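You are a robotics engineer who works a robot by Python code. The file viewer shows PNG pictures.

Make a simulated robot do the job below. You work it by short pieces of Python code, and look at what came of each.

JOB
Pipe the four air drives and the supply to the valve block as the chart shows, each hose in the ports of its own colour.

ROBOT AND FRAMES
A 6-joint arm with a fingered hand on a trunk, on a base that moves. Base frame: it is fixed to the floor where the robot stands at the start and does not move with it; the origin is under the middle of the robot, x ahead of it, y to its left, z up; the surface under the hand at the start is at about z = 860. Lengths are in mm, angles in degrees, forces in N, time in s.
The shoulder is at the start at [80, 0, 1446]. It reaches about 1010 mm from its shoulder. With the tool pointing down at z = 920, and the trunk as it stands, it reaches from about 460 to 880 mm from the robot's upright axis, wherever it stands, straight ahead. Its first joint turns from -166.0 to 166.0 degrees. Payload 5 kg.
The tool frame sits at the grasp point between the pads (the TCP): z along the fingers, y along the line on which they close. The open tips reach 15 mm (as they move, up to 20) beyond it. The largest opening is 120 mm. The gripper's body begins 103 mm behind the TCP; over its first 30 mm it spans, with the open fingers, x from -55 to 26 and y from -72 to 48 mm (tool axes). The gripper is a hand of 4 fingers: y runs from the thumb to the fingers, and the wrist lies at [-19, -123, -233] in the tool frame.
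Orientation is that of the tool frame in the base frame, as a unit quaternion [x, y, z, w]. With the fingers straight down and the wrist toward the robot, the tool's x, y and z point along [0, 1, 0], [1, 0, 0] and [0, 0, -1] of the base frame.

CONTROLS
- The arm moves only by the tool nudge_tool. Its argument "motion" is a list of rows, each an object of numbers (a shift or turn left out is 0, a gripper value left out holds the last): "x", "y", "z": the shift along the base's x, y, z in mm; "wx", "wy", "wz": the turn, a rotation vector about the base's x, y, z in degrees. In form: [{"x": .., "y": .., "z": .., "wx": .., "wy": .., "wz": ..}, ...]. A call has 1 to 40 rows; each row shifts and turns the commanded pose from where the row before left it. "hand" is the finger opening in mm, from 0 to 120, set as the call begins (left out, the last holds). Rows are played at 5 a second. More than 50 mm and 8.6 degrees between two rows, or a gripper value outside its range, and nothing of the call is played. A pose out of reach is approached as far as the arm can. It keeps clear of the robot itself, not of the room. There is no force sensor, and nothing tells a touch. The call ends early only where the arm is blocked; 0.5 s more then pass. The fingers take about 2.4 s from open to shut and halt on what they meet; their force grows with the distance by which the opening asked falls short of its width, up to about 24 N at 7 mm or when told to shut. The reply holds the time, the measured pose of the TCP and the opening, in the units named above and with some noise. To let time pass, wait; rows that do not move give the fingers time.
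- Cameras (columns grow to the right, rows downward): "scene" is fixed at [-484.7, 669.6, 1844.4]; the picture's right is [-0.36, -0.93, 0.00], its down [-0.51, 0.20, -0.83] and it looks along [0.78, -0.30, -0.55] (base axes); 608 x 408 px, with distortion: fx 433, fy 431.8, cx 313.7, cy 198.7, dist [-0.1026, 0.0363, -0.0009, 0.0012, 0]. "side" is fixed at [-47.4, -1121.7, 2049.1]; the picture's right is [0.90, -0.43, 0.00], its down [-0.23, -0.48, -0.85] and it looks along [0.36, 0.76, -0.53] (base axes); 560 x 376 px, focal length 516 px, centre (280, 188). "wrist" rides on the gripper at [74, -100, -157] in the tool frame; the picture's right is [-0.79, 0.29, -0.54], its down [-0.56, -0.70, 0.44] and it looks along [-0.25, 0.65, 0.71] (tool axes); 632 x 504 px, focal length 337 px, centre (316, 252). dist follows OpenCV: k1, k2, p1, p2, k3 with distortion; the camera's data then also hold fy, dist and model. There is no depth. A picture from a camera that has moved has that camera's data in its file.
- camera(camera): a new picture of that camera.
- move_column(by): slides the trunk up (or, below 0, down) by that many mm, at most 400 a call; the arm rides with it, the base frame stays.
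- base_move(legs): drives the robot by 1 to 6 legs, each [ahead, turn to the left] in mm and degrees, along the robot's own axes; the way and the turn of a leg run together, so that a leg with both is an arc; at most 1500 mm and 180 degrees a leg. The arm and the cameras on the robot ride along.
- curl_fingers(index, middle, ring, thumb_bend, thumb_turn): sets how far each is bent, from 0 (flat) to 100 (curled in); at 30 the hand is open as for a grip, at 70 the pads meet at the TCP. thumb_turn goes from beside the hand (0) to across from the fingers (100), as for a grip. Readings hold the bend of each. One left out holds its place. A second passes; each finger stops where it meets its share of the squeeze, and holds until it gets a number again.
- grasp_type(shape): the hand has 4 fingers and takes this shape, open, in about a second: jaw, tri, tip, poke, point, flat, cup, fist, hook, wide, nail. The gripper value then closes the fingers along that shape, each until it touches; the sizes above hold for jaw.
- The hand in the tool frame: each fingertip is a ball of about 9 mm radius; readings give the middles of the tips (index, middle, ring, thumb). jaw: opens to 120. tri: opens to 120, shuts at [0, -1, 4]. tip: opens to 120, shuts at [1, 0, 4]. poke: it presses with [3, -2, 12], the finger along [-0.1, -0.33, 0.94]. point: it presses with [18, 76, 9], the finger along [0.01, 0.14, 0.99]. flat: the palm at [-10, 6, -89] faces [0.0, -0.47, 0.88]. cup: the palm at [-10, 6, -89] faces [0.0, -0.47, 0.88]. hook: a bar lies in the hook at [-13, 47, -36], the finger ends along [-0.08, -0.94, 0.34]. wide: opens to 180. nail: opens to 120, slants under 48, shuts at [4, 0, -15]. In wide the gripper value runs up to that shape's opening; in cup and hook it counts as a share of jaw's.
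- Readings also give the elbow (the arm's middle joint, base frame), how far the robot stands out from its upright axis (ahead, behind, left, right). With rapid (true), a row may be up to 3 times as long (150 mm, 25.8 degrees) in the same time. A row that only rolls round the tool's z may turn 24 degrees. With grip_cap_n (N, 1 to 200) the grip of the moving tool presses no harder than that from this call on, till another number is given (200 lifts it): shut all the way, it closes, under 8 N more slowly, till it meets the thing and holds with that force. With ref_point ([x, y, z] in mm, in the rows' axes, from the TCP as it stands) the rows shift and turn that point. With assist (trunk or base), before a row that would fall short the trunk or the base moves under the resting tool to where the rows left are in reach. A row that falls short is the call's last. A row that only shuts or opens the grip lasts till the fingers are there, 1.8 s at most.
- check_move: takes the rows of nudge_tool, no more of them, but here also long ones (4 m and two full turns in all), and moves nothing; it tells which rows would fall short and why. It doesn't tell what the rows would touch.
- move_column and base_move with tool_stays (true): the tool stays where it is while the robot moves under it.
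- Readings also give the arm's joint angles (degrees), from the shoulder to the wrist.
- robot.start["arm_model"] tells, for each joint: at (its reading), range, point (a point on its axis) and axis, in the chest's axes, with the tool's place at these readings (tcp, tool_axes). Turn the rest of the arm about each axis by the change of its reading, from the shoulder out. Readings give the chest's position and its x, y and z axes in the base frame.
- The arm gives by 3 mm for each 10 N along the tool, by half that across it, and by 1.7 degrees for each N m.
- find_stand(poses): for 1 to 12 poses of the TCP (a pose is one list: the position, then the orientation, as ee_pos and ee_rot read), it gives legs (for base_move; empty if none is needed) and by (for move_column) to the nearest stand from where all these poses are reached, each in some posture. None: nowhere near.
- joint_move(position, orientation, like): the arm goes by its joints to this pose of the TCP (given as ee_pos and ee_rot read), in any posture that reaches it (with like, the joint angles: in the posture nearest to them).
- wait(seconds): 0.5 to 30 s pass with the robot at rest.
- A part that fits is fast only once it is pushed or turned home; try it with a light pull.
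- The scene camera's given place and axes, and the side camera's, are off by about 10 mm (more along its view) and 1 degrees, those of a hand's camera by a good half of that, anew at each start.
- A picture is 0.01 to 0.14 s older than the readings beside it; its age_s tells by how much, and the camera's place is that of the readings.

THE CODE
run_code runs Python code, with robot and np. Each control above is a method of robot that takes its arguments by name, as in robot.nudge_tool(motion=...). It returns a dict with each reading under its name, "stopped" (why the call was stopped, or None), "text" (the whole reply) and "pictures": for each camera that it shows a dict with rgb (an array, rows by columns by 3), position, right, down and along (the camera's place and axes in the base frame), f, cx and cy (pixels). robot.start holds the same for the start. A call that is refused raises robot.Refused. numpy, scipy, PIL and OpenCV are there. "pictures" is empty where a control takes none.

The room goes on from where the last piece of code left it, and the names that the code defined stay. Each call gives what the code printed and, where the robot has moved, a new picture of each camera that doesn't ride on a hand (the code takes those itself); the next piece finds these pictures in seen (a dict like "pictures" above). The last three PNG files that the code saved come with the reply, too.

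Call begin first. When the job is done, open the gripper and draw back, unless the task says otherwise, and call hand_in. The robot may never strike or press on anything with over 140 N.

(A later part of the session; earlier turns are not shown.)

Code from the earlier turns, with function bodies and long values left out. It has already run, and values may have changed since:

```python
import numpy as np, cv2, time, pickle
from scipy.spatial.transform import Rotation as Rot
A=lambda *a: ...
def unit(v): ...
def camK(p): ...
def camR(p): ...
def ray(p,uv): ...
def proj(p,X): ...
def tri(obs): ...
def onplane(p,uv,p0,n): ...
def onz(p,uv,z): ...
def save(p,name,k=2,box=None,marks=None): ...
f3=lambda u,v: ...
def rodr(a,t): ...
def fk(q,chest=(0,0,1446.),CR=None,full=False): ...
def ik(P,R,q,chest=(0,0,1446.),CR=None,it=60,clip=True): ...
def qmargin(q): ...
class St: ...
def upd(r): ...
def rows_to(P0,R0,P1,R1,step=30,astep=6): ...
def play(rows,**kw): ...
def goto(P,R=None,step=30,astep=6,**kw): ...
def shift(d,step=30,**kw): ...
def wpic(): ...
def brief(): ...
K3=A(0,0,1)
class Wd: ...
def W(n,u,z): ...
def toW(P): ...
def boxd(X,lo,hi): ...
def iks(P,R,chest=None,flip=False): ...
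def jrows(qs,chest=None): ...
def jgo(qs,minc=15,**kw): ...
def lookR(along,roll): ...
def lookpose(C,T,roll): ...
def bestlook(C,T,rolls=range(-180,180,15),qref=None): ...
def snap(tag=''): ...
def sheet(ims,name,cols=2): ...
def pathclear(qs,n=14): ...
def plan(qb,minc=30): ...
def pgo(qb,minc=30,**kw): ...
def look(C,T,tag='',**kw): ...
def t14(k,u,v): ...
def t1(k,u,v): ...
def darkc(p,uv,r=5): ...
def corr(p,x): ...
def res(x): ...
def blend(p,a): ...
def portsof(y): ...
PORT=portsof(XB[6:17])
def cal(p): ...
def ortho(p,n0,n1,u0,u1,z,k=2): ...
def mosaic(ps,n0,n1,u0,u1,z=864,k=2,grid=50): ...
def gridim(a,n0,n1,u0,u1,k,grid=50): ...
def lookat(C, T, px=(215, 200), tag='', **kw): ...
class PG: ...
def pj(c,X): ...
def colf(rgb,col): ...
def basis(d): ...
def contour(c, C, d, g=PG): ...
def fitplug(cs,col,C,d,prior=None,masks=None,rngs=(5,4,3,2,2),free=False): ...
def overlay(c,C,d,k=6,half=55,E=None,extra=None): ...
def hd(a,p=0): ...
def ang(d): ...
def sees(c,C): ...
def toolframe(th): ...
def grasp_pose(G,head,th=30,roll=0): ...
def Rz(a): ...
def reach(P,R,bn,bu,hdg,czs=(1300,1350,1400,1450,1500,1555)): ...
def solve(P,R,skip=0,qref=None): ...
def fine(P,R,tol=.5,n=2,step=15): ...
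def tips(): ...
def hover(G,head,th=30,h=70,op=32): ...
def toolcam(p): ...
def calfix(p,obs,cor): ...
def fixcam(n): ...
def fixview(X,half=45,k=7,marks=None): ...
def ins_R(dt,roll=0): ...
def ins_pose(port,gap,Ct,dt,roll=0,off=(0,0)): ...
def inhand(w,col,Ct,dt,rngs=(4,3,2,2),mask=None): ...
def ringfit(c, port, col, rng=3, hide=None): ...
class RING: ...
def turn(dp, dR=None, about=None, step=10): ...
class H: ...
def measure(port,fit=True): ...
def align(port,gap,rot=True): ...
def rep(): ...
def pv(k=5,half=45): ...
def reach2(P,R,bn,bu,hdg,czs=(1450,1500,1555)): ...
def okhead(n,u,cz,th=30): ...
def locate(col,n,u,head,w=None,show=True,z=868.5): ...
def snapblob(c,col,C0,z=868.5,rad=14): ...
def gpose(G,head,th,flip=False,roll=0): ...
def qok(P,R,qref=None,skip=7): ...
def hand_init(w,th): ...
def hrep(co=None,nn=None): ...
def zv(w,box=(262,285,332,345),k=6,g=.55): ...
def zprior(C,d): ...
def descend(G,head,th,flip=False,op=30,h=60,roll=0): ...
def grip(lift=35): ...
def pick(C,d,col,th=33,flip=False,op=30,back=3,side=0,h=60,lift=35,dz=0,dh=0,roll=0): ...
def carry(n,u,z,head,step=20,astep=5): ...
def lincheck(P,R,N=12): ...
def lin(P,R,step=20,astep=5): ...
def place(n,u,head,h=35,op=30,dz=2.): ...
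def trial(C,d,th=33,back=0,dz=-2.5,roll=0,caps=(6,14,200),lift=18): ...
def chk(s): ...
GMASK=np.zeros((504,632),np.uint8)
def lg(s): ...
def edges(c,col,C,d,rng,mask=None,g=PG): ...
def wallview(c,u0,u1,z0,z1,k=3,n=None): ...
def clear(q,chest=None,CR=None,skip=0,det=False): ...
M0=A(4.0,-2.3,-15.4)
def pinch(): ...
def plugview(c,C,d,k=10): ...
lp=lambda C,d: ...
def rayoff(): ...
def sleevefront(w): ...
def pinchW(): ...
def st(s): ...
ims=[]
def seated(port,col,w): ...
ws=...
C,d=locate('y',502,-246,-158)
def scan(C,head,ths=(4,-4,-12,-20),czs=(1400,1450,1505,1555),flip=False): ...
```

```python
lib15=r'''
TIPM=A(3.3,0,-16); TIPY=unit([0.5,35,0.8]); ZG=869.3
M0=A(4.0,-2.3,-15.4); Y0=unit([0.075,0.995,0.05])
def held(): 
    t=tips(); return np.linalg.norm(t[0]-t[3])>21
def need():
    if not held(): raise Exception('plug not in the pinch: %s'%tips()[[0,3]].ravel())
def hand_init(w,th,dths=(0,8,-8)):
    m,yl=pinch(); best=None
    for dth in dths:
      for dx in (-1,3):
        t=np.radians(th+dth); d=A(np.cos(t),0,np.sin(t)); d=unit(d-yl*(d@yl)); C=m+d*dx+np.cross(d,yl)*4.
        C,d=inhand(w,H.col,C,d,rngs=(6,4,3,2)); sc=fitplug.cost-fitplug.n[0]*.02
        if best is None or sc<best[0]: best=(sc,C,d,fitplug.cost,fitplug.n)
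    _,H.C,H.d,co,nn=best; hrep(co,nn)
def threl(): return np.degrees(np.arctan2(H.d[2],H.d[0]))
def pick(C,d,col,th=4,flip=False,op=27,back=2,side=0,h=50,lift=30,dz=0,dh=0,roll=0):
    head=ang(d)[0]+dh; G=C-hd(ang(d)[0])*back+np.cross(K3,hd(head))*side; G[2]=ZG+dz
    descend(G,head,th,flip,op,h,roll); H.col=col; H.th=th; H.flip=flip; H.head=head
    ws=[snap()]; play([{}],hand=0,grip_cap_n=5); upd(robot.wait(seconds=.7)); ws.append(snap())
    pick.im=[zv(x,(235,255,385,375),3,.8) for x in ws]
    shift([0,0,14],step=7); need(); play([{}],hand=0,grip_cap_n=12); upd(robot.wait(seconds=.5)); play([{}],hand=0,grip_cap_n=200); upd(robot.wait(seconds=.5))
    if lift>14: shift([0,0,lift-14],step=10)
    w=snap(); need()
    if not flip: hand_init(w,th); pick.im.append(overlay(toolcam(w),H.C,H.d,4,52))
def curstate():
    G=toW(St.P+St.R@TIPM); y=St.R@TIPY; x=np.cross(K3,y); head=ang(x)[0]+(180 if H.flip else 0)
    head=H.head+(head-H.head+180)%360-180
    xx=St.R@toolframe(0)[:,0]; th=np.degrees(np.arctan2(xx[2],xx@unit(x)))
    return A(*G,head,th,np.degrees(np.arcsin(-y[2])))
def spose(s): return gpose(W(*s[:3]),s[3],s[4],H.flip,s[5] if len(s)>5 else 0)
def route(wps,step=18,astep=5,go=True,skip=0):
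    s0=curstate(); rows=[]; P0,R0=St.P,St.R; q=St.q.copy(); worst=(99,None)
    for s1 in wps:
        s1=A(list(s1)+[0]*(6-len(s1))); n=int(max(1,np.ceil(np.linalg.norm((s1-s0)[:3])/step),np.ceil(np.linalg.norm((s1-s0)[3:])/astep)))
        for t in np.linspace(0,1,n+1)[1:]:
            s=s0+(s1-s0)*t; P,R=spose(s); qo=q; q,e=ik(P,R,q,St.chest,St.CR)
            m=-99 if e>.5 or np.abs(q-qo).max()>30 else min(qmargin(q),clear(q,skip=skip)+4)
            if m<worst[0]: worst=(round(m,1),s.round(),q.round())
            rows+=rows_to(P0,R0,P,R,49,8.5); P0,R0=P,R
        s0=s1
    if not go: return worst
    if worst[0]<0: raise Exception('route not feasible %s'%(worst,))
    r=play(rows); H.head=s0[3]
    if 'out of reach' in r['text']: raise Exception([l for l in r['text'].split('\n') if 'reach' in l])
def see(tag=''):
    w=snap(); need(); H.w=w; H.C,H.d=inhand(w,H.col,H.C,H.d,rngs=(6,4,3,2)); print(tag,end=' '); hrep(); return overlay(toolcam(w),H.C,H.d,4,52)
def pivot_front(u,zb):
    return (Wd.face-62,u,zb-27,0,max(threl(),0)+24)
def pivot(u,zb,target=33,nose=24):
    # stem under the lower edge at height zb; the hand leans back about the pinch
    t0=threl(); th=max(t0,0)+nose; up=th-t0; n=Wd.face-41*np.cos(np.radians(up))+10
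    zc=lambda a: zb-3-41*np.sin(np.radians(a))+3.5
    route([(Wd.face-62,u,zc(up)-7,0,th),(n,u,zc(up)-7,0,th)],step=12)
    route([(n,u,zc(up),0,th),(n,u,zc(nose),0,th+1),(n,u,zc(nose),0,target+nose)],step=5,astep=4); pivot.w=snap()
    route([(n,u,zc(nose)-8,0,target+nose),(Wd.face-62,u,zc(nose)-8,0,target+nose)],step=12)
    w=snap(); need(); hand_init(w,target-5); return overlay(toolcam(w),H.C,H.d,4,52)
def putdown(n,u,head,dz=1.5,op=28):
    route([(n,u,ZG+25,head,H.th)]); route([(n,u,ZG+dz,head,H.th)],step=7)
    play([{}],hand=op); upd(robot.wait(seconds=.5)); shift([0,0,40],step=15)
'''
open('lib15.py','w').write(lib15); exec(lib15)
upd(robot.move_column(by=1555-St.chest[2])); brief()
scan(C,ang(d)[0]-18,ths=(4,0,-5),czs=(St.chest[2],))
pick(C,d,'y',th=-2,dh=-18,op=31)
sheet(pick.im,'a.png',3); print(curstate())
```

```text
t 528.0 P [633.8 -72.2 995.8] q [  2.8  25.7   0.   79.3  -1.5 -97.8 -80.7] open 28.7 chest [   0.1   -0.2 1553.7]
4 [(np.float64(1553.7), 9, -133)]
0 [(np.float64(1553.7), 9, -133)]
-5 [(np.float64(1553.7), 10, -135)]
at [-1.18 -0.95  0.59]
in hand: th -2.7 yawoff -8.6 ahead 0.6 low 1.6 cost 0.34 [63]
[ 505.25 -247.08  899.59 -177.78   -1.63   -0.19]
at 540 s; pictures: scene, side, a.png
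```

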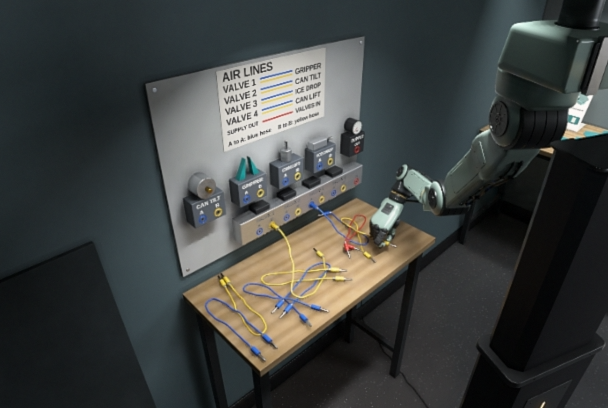

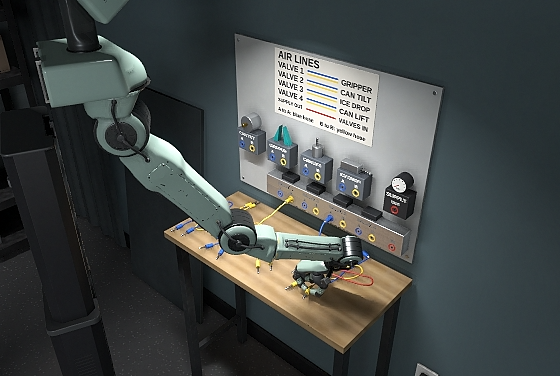

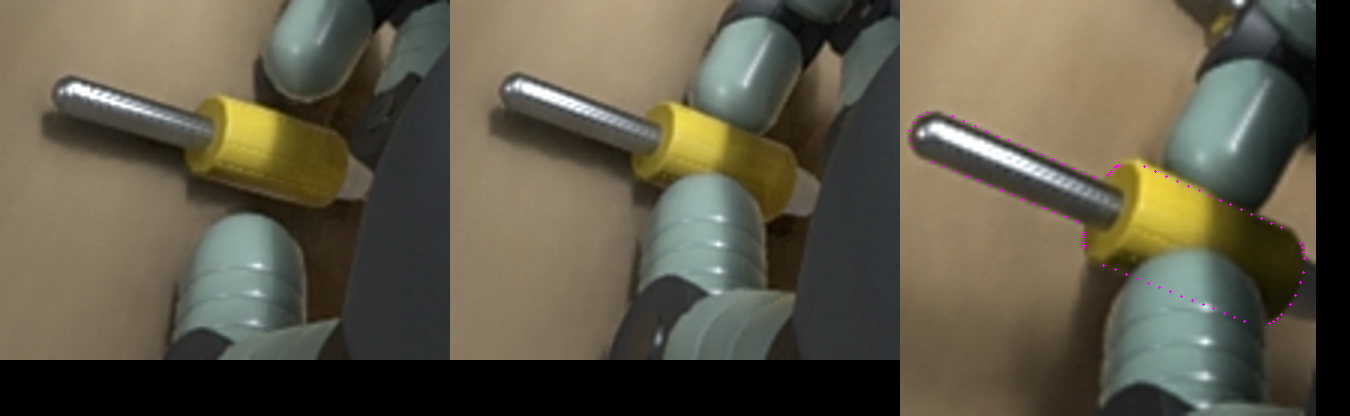

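```python
def inhand(w,col,Ct,dt,rngs=(4,3,2,2),mask=None):
    m,yl=pinch(); tc=toolcam(w)
    return fitplug([tc],col,Ct,dt,prior=lambda C,d:A([(C-m)@yl/.5,np.degrees(d@yl)/4.]),masks=[GMASK if mask is None else mask],rngs=rngs)
H.head=182
wp=[(500,-240,905,150,0),(500,-220,930,90,4),(560,-200,990,30,15),(650,-215,990,0,24),(700,-235,945,0,24)]
print(route(wp,go=False))
route(wp[:2]); ims=[see('a')]; route(wp[2:]); ims.append(see('b'))
sheet(ims+fixview(W(680,-260,900),70,3),'a.png',4)
```

```text
(np.float64(14.6), array([ 504., -246.,  900.,  178.,   -1.,   -0.]), array([  15.,   29.,    0.,   49.,   32., -100., -125.]))
a in hand: th -4.0 yawoff -9.0 ahead 1.5 low 0.7 cost 0.24 [64]
b in hand: th 0.8 yawoff -4.5 ahead 0.5 low 2.8 cost 0.30 [60]
at 551 s; pictures: scene, side, a.png
```

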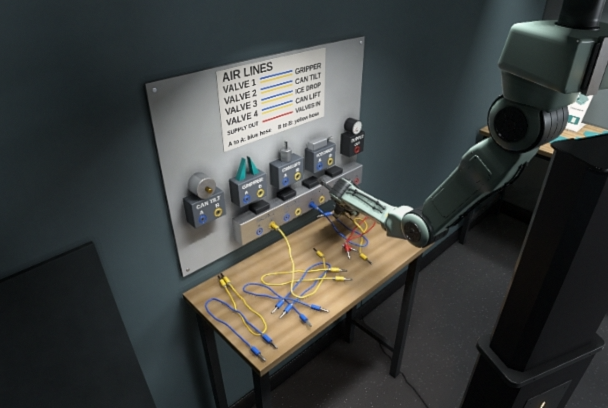

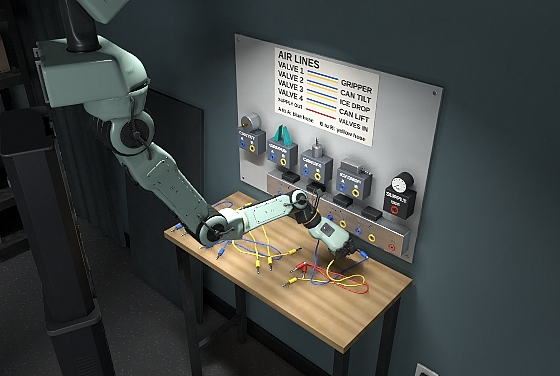

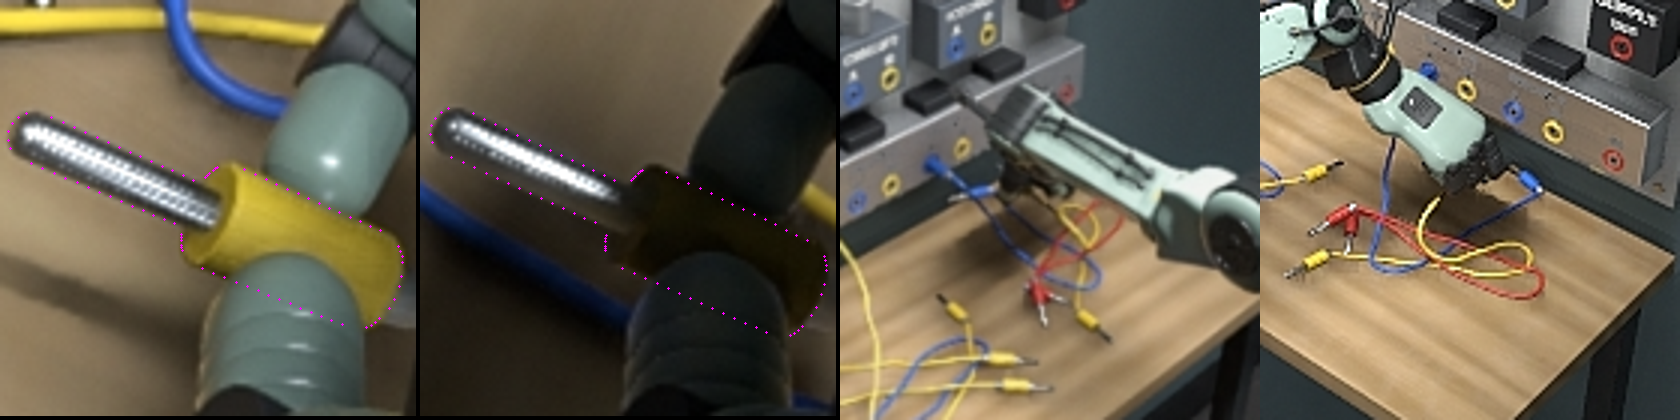

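```python
lib16=r'''
def inhand(w,col,Ct,dt,rngs=(4,3,2,2),mask=None):
    m,yl=pinch(); tc=toolcam(w)
    return fitplug([tc],col,Ct,dt,prior=lambda C,d:A([(C-m)@yl/.5,np.degrees(d@yl)/3.]),masks=[GMASK if mask is None else mask],rngs=rngs)
def rayoff():
    v=toW(H.Tw-H.c['position']); v[0]=0; return W(*unit(v))
def camgap():
    return clear(St.q,skip=7)
def ins_state(port,gap,roll):
    return ins_pose(port,gap,H.C,H.d,roll)
def approach(port,roll,gap=30):
    H.port=port; H.roll=roll
    P,R=ins_state(port,gap,roll); lin(P,R,step=14,astep=4)
    im=see('front'); lin(*ins_state(port,14,roll),step=10); return im
def corr_move(gap,off,ka,kc,rot=False):
    r=rayoff(); tgt=H.X+r*off-Wd.n*gap; e=tgt-H.Tw; en=e@Wd.n; er=e@r; ec=e-en*Wd.n-er*r
    dR=Rot.align_vectors([Wd.n],[H.dw])[0].as_matrix() if rot else None
    turn(Wd.n*en+r*er*ka+ec*kc,dR,H.Tw)
def depth():
    measure(H.port,fit=False); edges.cut=14+max(8,26-H.e[0]); C,d=inhand(H.w,H.col,H.C,H.d,rngs=(5,3,2)); edges.cut=None
    pb=(H.C-C)@H.d; return H.e[0]-pb,pb,np.degrees(np.arccos(min(1,d@H.d)))
def start(offs=(1.5,3.8,-.8,6,-3)):
    start.im=[]
    for off in offs:
        measure(H.port); need(); corr_move(8,off,1,1,True)
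        measure(H.port); corr_move(3,off,.5,1,np.degrees(np.arccos(H.dw@Wd.n))>1.5)
        measure(H.port,fit=False); r=rayoff(); print('off',off,'th %.1f'%threl(),'e',H.e,'along %.1f'%((H.Tw-H.X)@r),'clear %.0f'%camgap(),end=' '); start.im.append(pv(4))
        corr_move(0,off,.3,.8); turn(Wd.n*2.5); turn(Wd.n*3)
        dp,pb,tu=depth(); print('depth %.1f pushed %.1f turned %.1f'%(dp,pb,tu)); start.im.append(pv(4))
        if dp>3.3: return True
        turn(-Wd.n*15)
    return False
def pinchW(): return St.P+St.R@(M0+A(0,0,3))
def pushhome(thend=33):
    ims=[]; port=H.port
    def st(s):
        w=snap(); H.w=w; p=toW(St.P+St.R@M0-PORT[port]); print(s,p,'clr %.0f'%camgap(),end='; '); return p
    dth=max(0,thend-threl()); yax=St.R@unit(A(0,1,0)-H.d*H.d[1]); ahead=(H.C-M0)@H.d
    turn(Wd.n*4)
    for k in range(2): turn(Wd.n*5,rodr(yax,np.radians(dth/2+(.5 if dth>1 else 0))),pinchW())
    turn(Wd.n*4,rodr(yax,np.radians(-1 if dth>1 else 0)),pinchW()); p=st('a'); ims.append(zv(H.w,(250,262,370,352),3.6,.55))
    tot=0
    while tot<24 and p[0]<-(14+ahead)+2.0:
        s=min(5,max(2.5,-(14+ahead)+3-p[0])); turn(Wd.n*s); tot+=s; p=st(round(s,1))
    turn(Wd.n*2.5); p=st('last'); need(); ims.append(zv(H.w,(250,262,370,352),3.6,.55)); print('extra',tot)
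    pushhome.im=ims
def letgo(pull=12):
    turn(-Wd.n*pull,step=6); w=snap(); im=[zv(w,(250,262,370,352),3.6,.55)]
    turn(Wd.n*3); play([{}],hand=27); upd(robot.wait(seconds=.7)); w=snap(); im.append(zv(w,(250,262,370,352),3.6,.55))
    up=-(St.R@A(0,0,1)); up=unit(up-Wd.n*(up@Wd.n))
    shift(up*20-Wd.n*8,step=11); shift(up*14-Wd.n*26,step=15); H.w=snap(); im.append(zv(H.w,(205,272,325,362),3.6,.55)); shift(up*25-Wd.n*30,step=20)
    letgo.im=im
'''
open('lib16.py','w').write(lib16); exec(lib16)
ims=[pivot(-235,970.2)]; ims.append(zv(pivot.w,(235,255,385,375),3,.7))
print(lincheck(*ins_state('v3B',30,30)),lincheck(*ins_state('v3B',30,50)))
sheet(ims+fixview(W(680,-260,900),70,3),'a.png',4)
```

```text
in hand: th 32.6 yawoff 0.2 ahead 0.8 low 3.4 cost 0.21 [69]
37.1351319293957 34.28117775598993
at 559 s; pictures: scene, side, a.png
```

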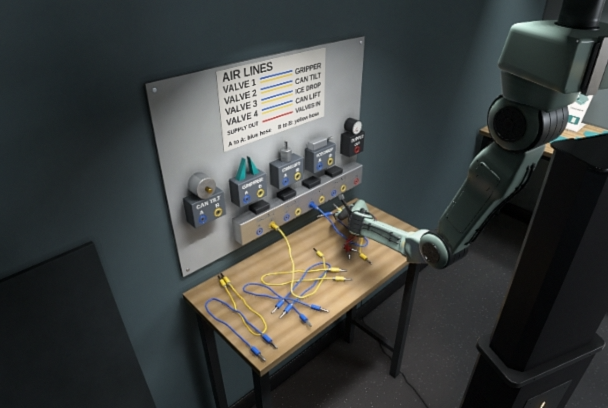

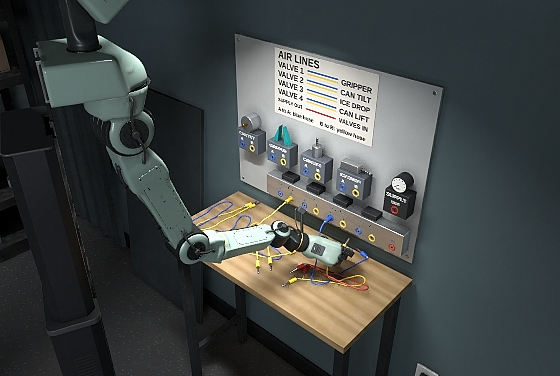

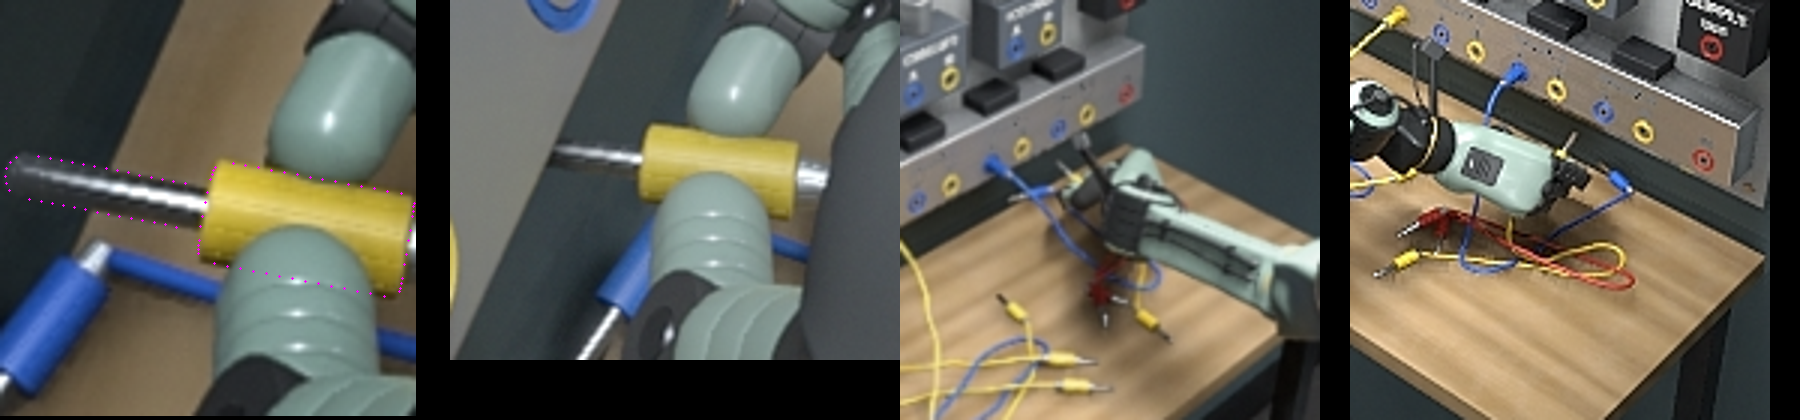

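```python
im=approach('v3B',35); ok=start(); print(ok); sheet([im]+start.im,'a.png',4); save(H.w,'b.png',1)
```

```text
front in hand: th 27.8 yawoff 2.5 ahead 1.1 low 6.4 cost 0.28 [73]
off 1.5 th 29.3 e [-3.68  0.57 -0.25] along 0.3 clear 46 depth 6.2 pushed -0.0 turned 1.1
True
at 570 s; pictures: scene, side, a.png, b.png
```

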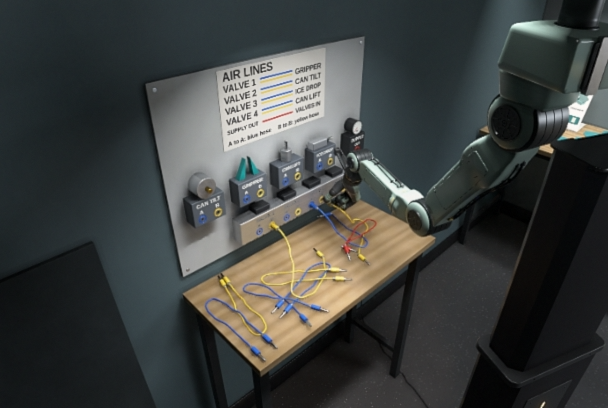

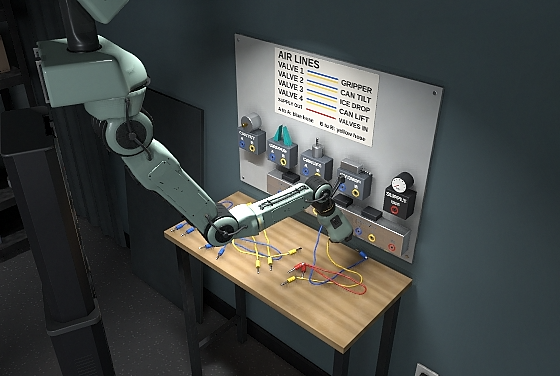

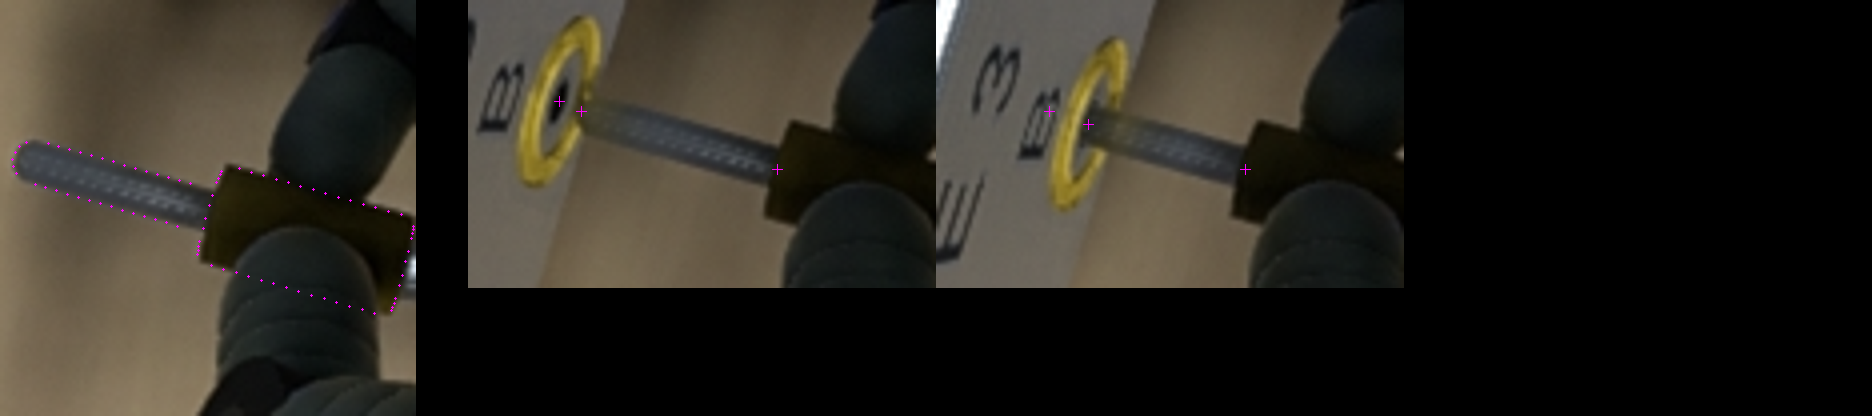

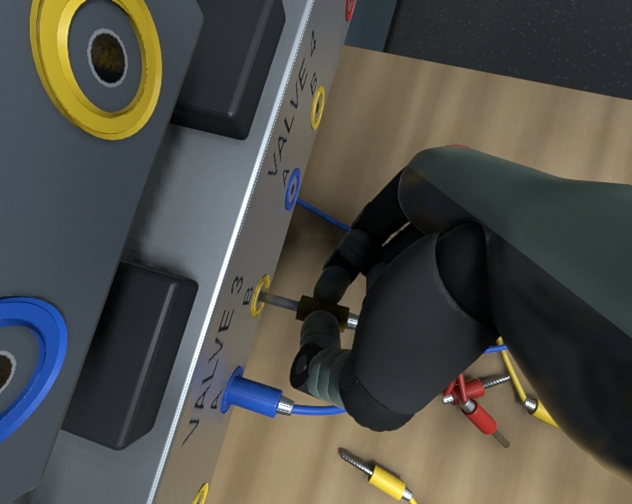

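```python
pushhome(); letgo(); sheet(pushhome.im+letgo.im,'a.png',5)
HMASK=np.zeros((504,632),np.uint8)
cv2.fillPoly(HMASK,[np.array([(632,172),(560,170),(455,140),(410,142),(380,170),(332,225),(316,275),(325,295),(345,290),(345,330),(318,318),(296,330),(278,395),(300,420),(385,442),(420,425),(495,345),(520,395),(632,490)],np.int32)],1)
def survey(pts,n0,n1,u0,u1,name='b.png',k=2.4,z=1200):
    ws=[lookat((min(n,600)-30,u,z),(n,u,865)) for n,u in pts]; mosaic(ws,n0,n1,u0,u1,k=k,z=866).save(name); return ws
ws=survey([(640,-300),(560,-180),(700,-260)],400,830,-470,-20)
```

```text
a [-26.81  -4.44   3.84] clr 29; 5 [-22.95  -4.26   3.33] clr 25; 5 [-17.27  -4.71   5.24] clr 19; 5 [-12.63  -4.21   5.14] clr 15; last [-12.47  -4.27   5.05] clr 14; extra 15
at 590 s; pictures: scene, side, b.png
```

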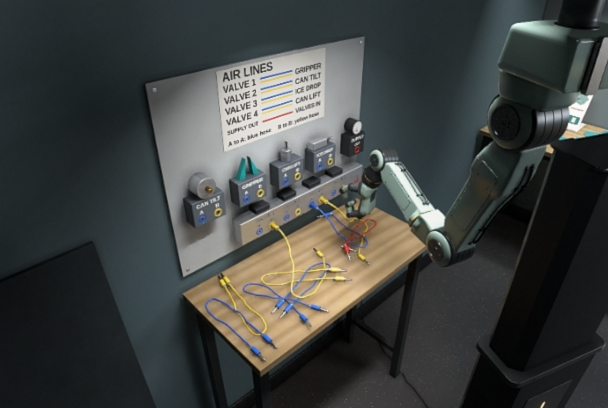

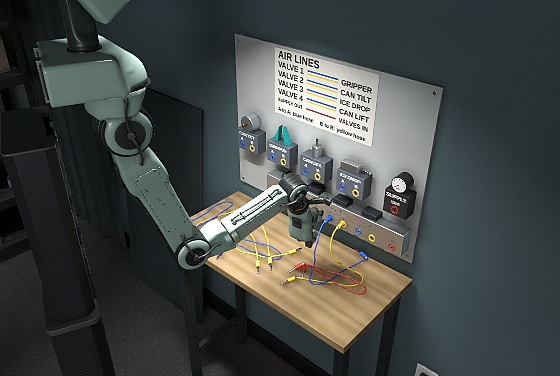

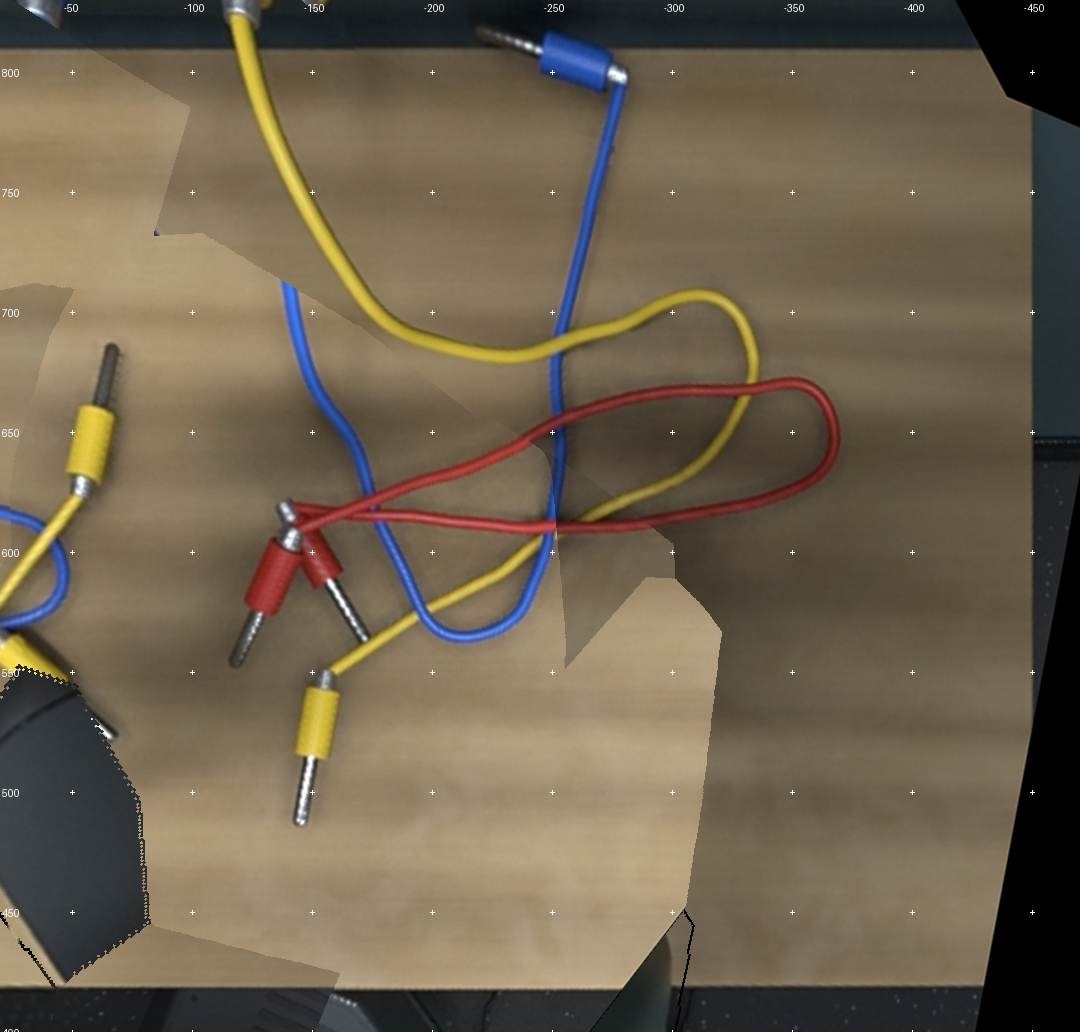

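```python
lib17=r'''
PK=A(3,-2,12); PKD=unit([-0.1,-0.33,0.94])
def pokeR(head,lean=0):
    R0=np.array([hd(head),np.cross(-K3,hd(head)),-K3]).T
    Ra=Rot.align_vectors([[0,0,1]],[unit(PKD*(1-lean)+A(0,0,1)*lean)])[0].as_matrix(); return R0@Ra
def sweep(pts,head,z=863.5,h=50,lean=.5,step=8):
    R=pokeR(head,lean); pp=lambda p,zz: W(p[0],p[1],zz)-R@PK
    q,m=qok(pp(pts[0],z+h),R)
    for p in pts:
        q2,m2=qok(pp(p,z),R,q); m=min(m,m2)
    if m<0: raise Exception('sweep unreachable %s'%m)
    pgo(q); 
    if St.r['shape']!='poke': upd(robot.grasp_type(shape='poke')); upd(robot.wait(seconds=.5))
    goto(pp(pts[0],z+15),R,step=15); goto(pp(pts[0],z),R,step=6); ws=[snap()]
    for p in pts[1:]: goto(pp(p,p[2] if len(p)>2 else z),R,step=step)
    ws.append(snap()); shift([0,0,h],step=15); return ws
def nail():
    if St.r['shape']!='nail': upd(robot.grasp_type(shape='nail')); play([{}],hand=27,grip_cap_n=200); upd(robot.wait(seconds=1))
'''
open('lib17.py','w').write(lib17); exec(lib17)
sheet(pushhome.im+letgo.im,'c.png',3)
ws=sweep([(560,-143),(562,-128),(572,-112),(588,-102)],60)
print(St.r['fingertips'])
w=lookat((570,-140,1150),(600,-150,865))
sheet([save(ws[0],None,1),save(ws[1],None,1),mosaic([w],470,700,-270,-20,k=2.2,z=868)],'a.png',3)
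```

```text
[[4.3, 1.1, 3.9], [-12.8, -3.2, -54.6], [-32.9, -8.1, -65.3], [8.5, -4.4, -48.8]]
at 607 s; pictures: scene, side, c.png, a.png
```

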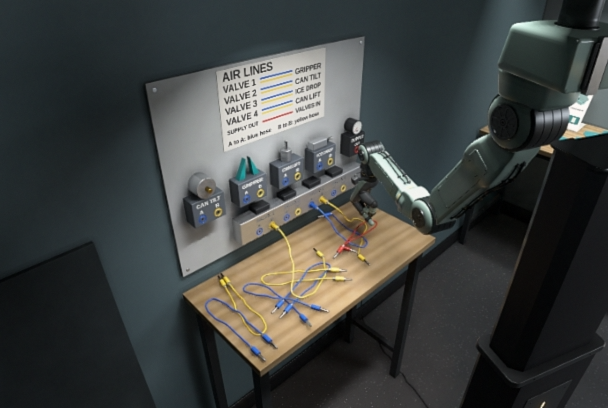

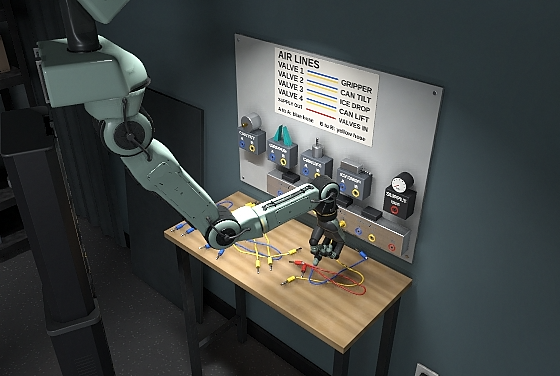

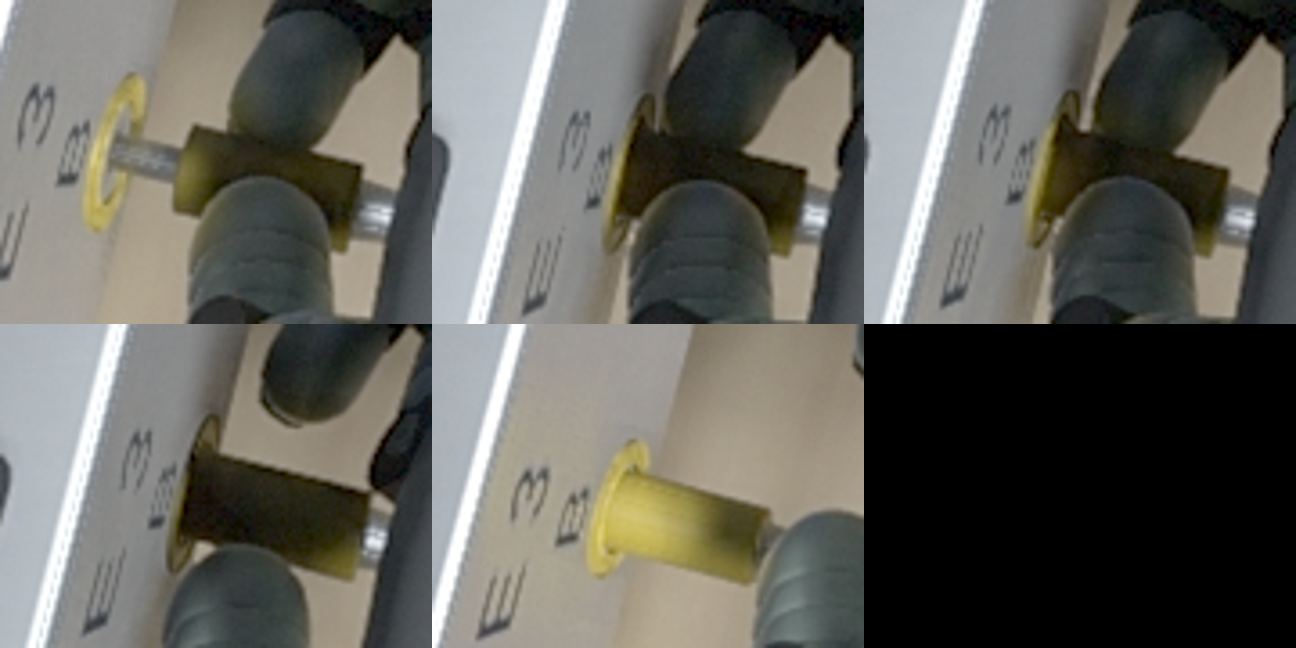

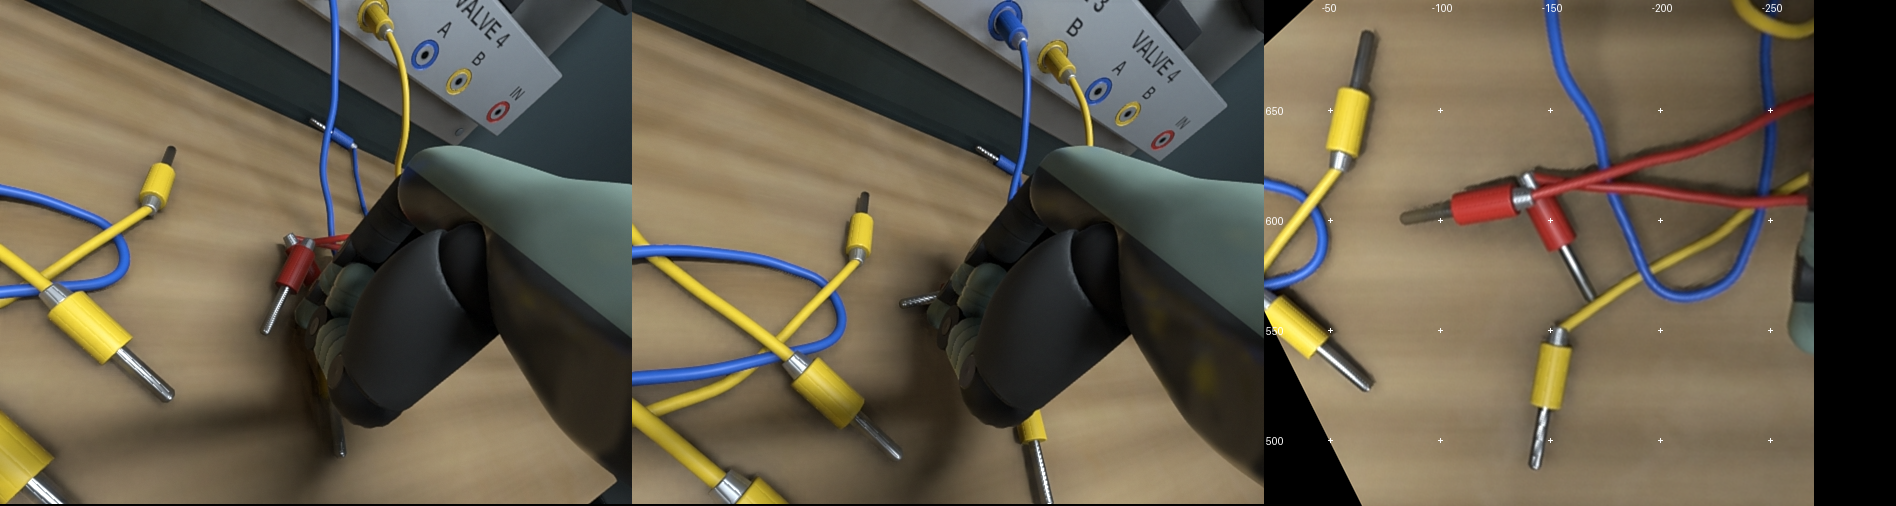

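```python
lib18=r'''
def restprior(C,d):
    # lowest of tip and sleeve rims touches the table
    s=np.sqrt(1-d[2]**2); low=min(C[2]+41*d[2]-3,C[2]+14*d[2]-7*s,C[2]-14*d[2]-7*s)
    return A([(low-861.3)/.8,d[2]*3])
def locate2(col,n,u,head,pitch=-5,z=None,views=((-50,45),(-40,-60)),h=1130,prior=restprior):
    z=(868.5+max(0,-pitch-5)*.7) if z is None else z
    ws=[lookat((min(n+a,600),u+b,h),(n,u,z)) for a,b in views]; cs=[cal(w) for w in ws]
    C0=snapblob(cs[-1],col,W(n,u,z),z); best=None
    for da,dp in ((0,0),(-8,0),(8,0),(0,-8)):
        C,d=fitplug(cs,col,C0,hd(head+da,pitch+dp),prior=prior,rngs=(6,4,3,2,2)); sc=fitplug.cost-sum(fitplug.n)*.005
        if best is None or sc<best[0]: best=(sc,C,d,fitplug.cost,fitplug.n)
    _,C,d,co,nn=best; print('plug',toW(C),ang(d),'cost %.2f'%co,nn)
    locate.im=[overlay(c,C,d,4,50) for c in cs]; locate2.ws=ws
    return C,d
'''
open('lib18.py','w').write(lib18); exec(lib18)
nail()
C,d=locate2('r',607,-120,100,-18); sheet(locate.im,'a.png')
scan(C,ang(d)[0],ths=(4,-5),czs=(St.chest[2],))
```

```text
plug [ 605.91 -121.73  877.12] [ 97.03 -20.02] cost 0.22 [86, 81]
4 [(np.float64(1554.6), 34, -32)]
-5 [(np.float64(1554.6), 35, -27)]
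at 615 s; pictures: scene, side, a.png
```

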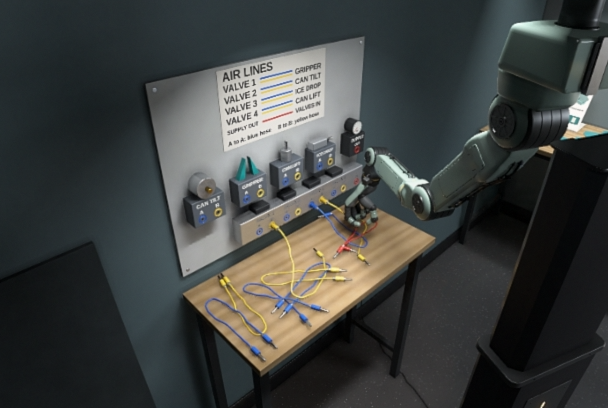

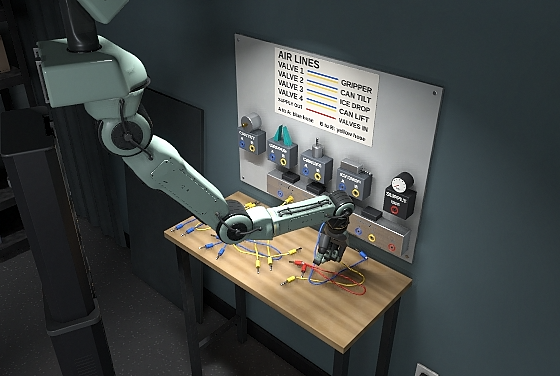

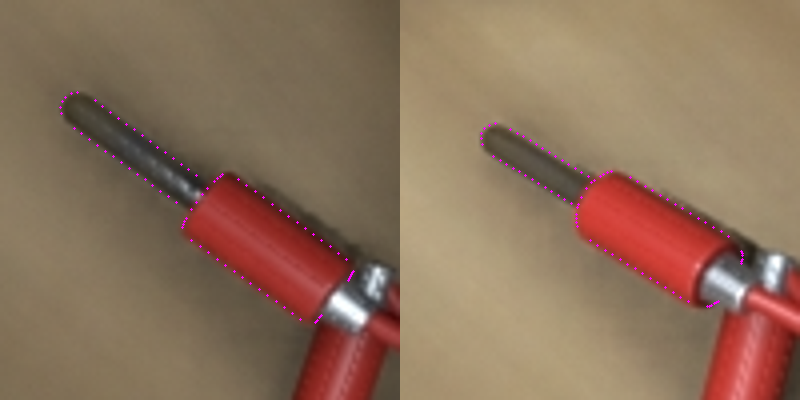

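```python
lib15=lib15.replace("G[2]=ZG+dz\n    descend","G[2]=(ZG if C[2]<871.5 else G[2]+.3)+dz\n    descend").replace("if not flip: hand_init(w,th);","if not flip: hand_init(w,th-ang(d)[1]*.7);")
open('lib15.py','w').write(lib15); exec(lib15)
pick(C,d,'r',th=2,back=1.5); ims=pick.im
route([(580,-140,980,70,10),(570,-260,1050,20,20),(620,-350,1030,0,25),(690,-370,960,0,max(threl(),0)+24)]); ims.append(see())
sheet(ims,'a.png',4); sheet(fixview(W(620,-290,900),70,4),'b.png')
```

```text
at [-0.54 -1.64  4.59]
Traceback (most recent call last):
  File "code64", line 4, in <module>
    pick(C,d,'r',th=2,back=1.5); ims=pick.im
    ~~~~^^^^^^^^^^^^^^^^^^^^^^^
Exception: plug not in the pinch: [  5.4   4.8 -13.8   2.  -12.8 -17. ]
at 624 s; pictures: scene, side
```

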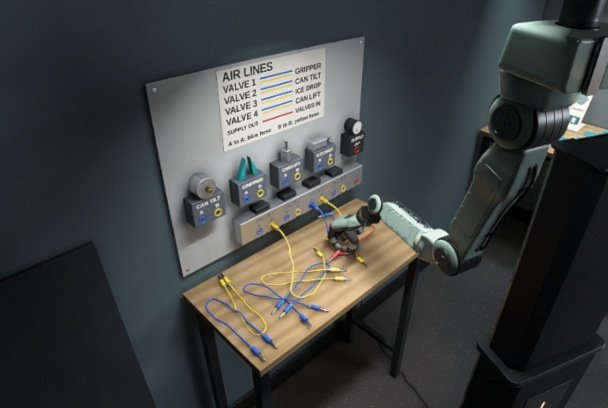

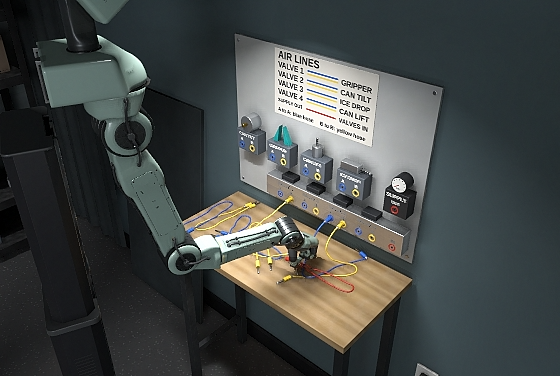

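```python
w=snap(); sheet(pick.im+[zv(w,(235,255,385,375),3,.8)],'a.png',3); print(tips())
```

```text
[[  5.4   4.8 -13.8]
 [-10.7  -4.5 -62.6]
 [-33.5  -6.7 -73.7]
 [  1.8 -14.1 -17.8]]
at 624 s; pictures: scene, side, a.png
```

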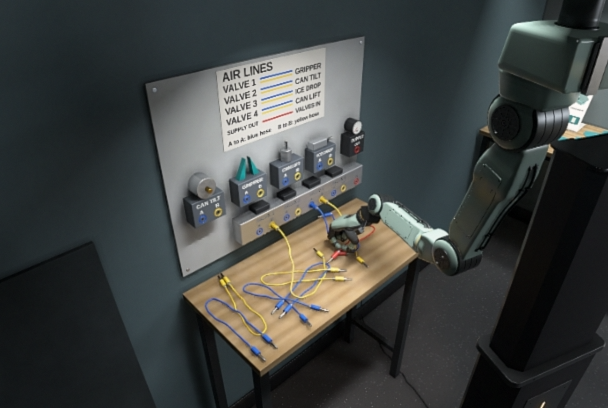

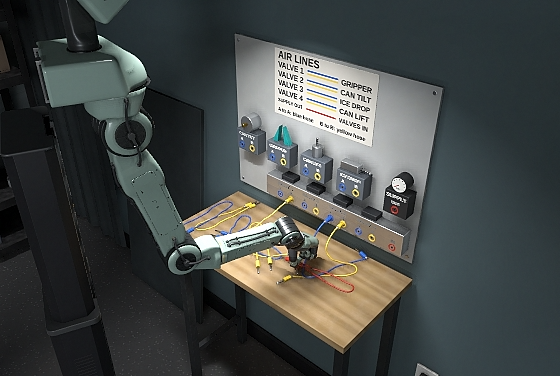

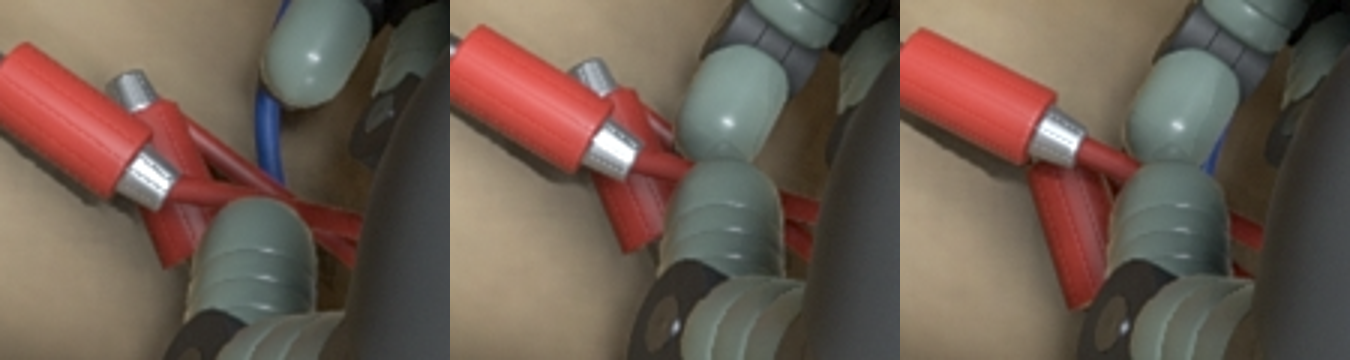

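```python
play([{}],hand=0,grip_cap_n=10)
route([(600,-135,915,97,2),(540,-170,915,100,2),(488,-250,905,100,2)],step=14); w1=snap(); print(tips()[[0,3]].ravel())
route([(488,-250,873,100,2)],step=8); w2=snap(); play([{}],hand=27,grip_cap_n=200); upd(robot.wait(seconds=.5)); shift([0,0,60],step=15)
ws=survey([(560,-200),(640,-300)],400,830,-470,-20,k=2)
sheet([zv(w,(200,225,400,375),2.5,.8) for w in(w1,w2)],'a.png')
```

```text
[  5.4   4.8 -13.8   2.7 -13.9 -17.1]
at 638 s; pictures: scene, side, b.png, a.png
```

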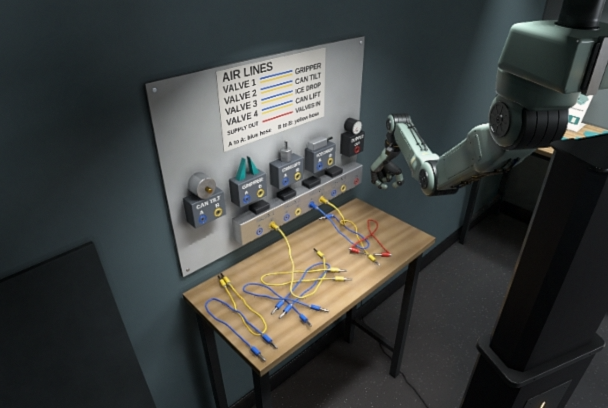

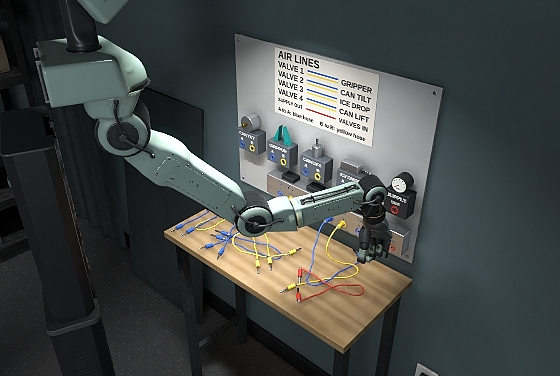

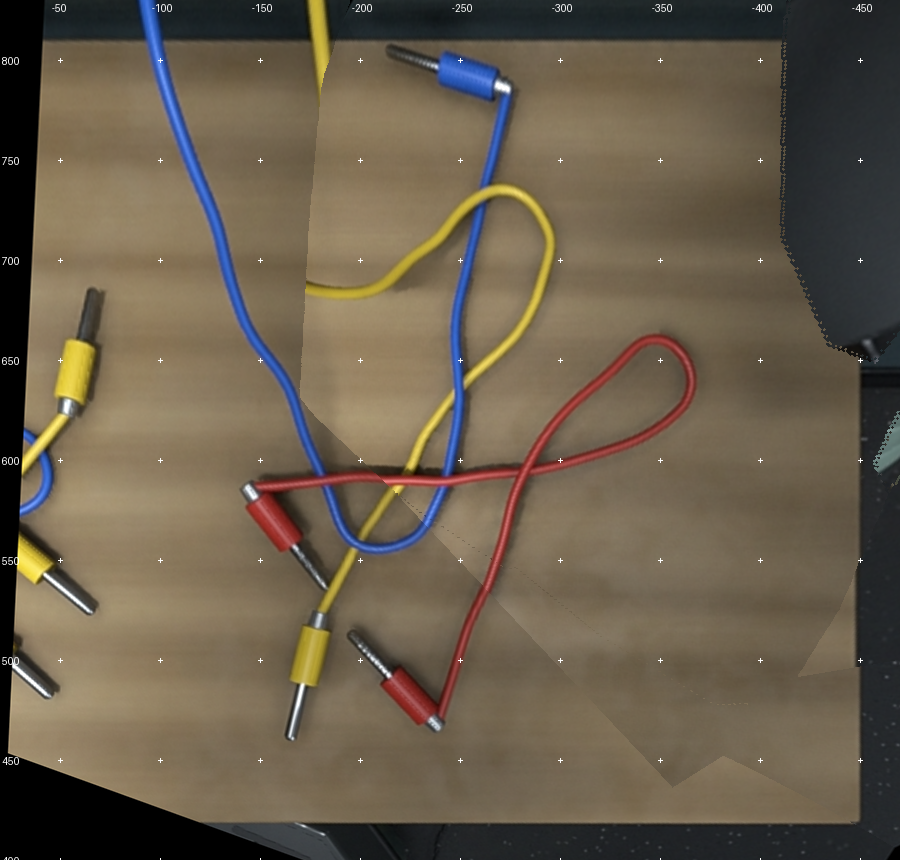

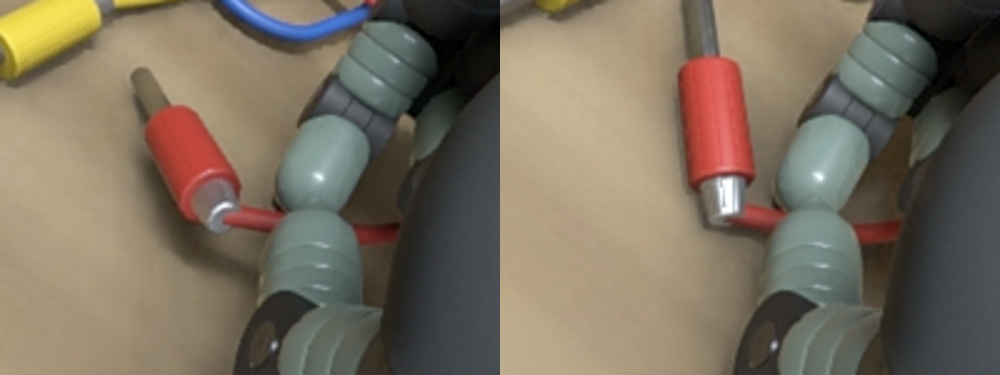

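```python
C,d=locate('r',482,-224,44)
pick(C,d,'r',th=3,back=1.5); ims=pick.im
sheet(ims,'a.png',4)
route([(500,-250,960,35,10),(560,-330,1030,10,20),(630,-370,1020,0,25),(690,-370,955,0,max(threl(),0)+24)]); ims.append(see())
sheet(ims,'a.png',4); sheet(fixview(W(620,-290,900),70,4),'b.png')
```

```text
plug [ 482.07 -225.62  867.52] [43.26 -0.1 ] cost 0.36 [86]
at [ 2.55 -0.03  1.03]
in hand: th -12.4 yawoff -0.7 ahead -0.0 low 0.4 cost 0.21 [16]
 in hand: th -15.3 yawoff -1.5 ahead 0.5 low -0.8 cost 0.32 [29]
at 660 s; pictures: scene, side, a.png, b.png
```

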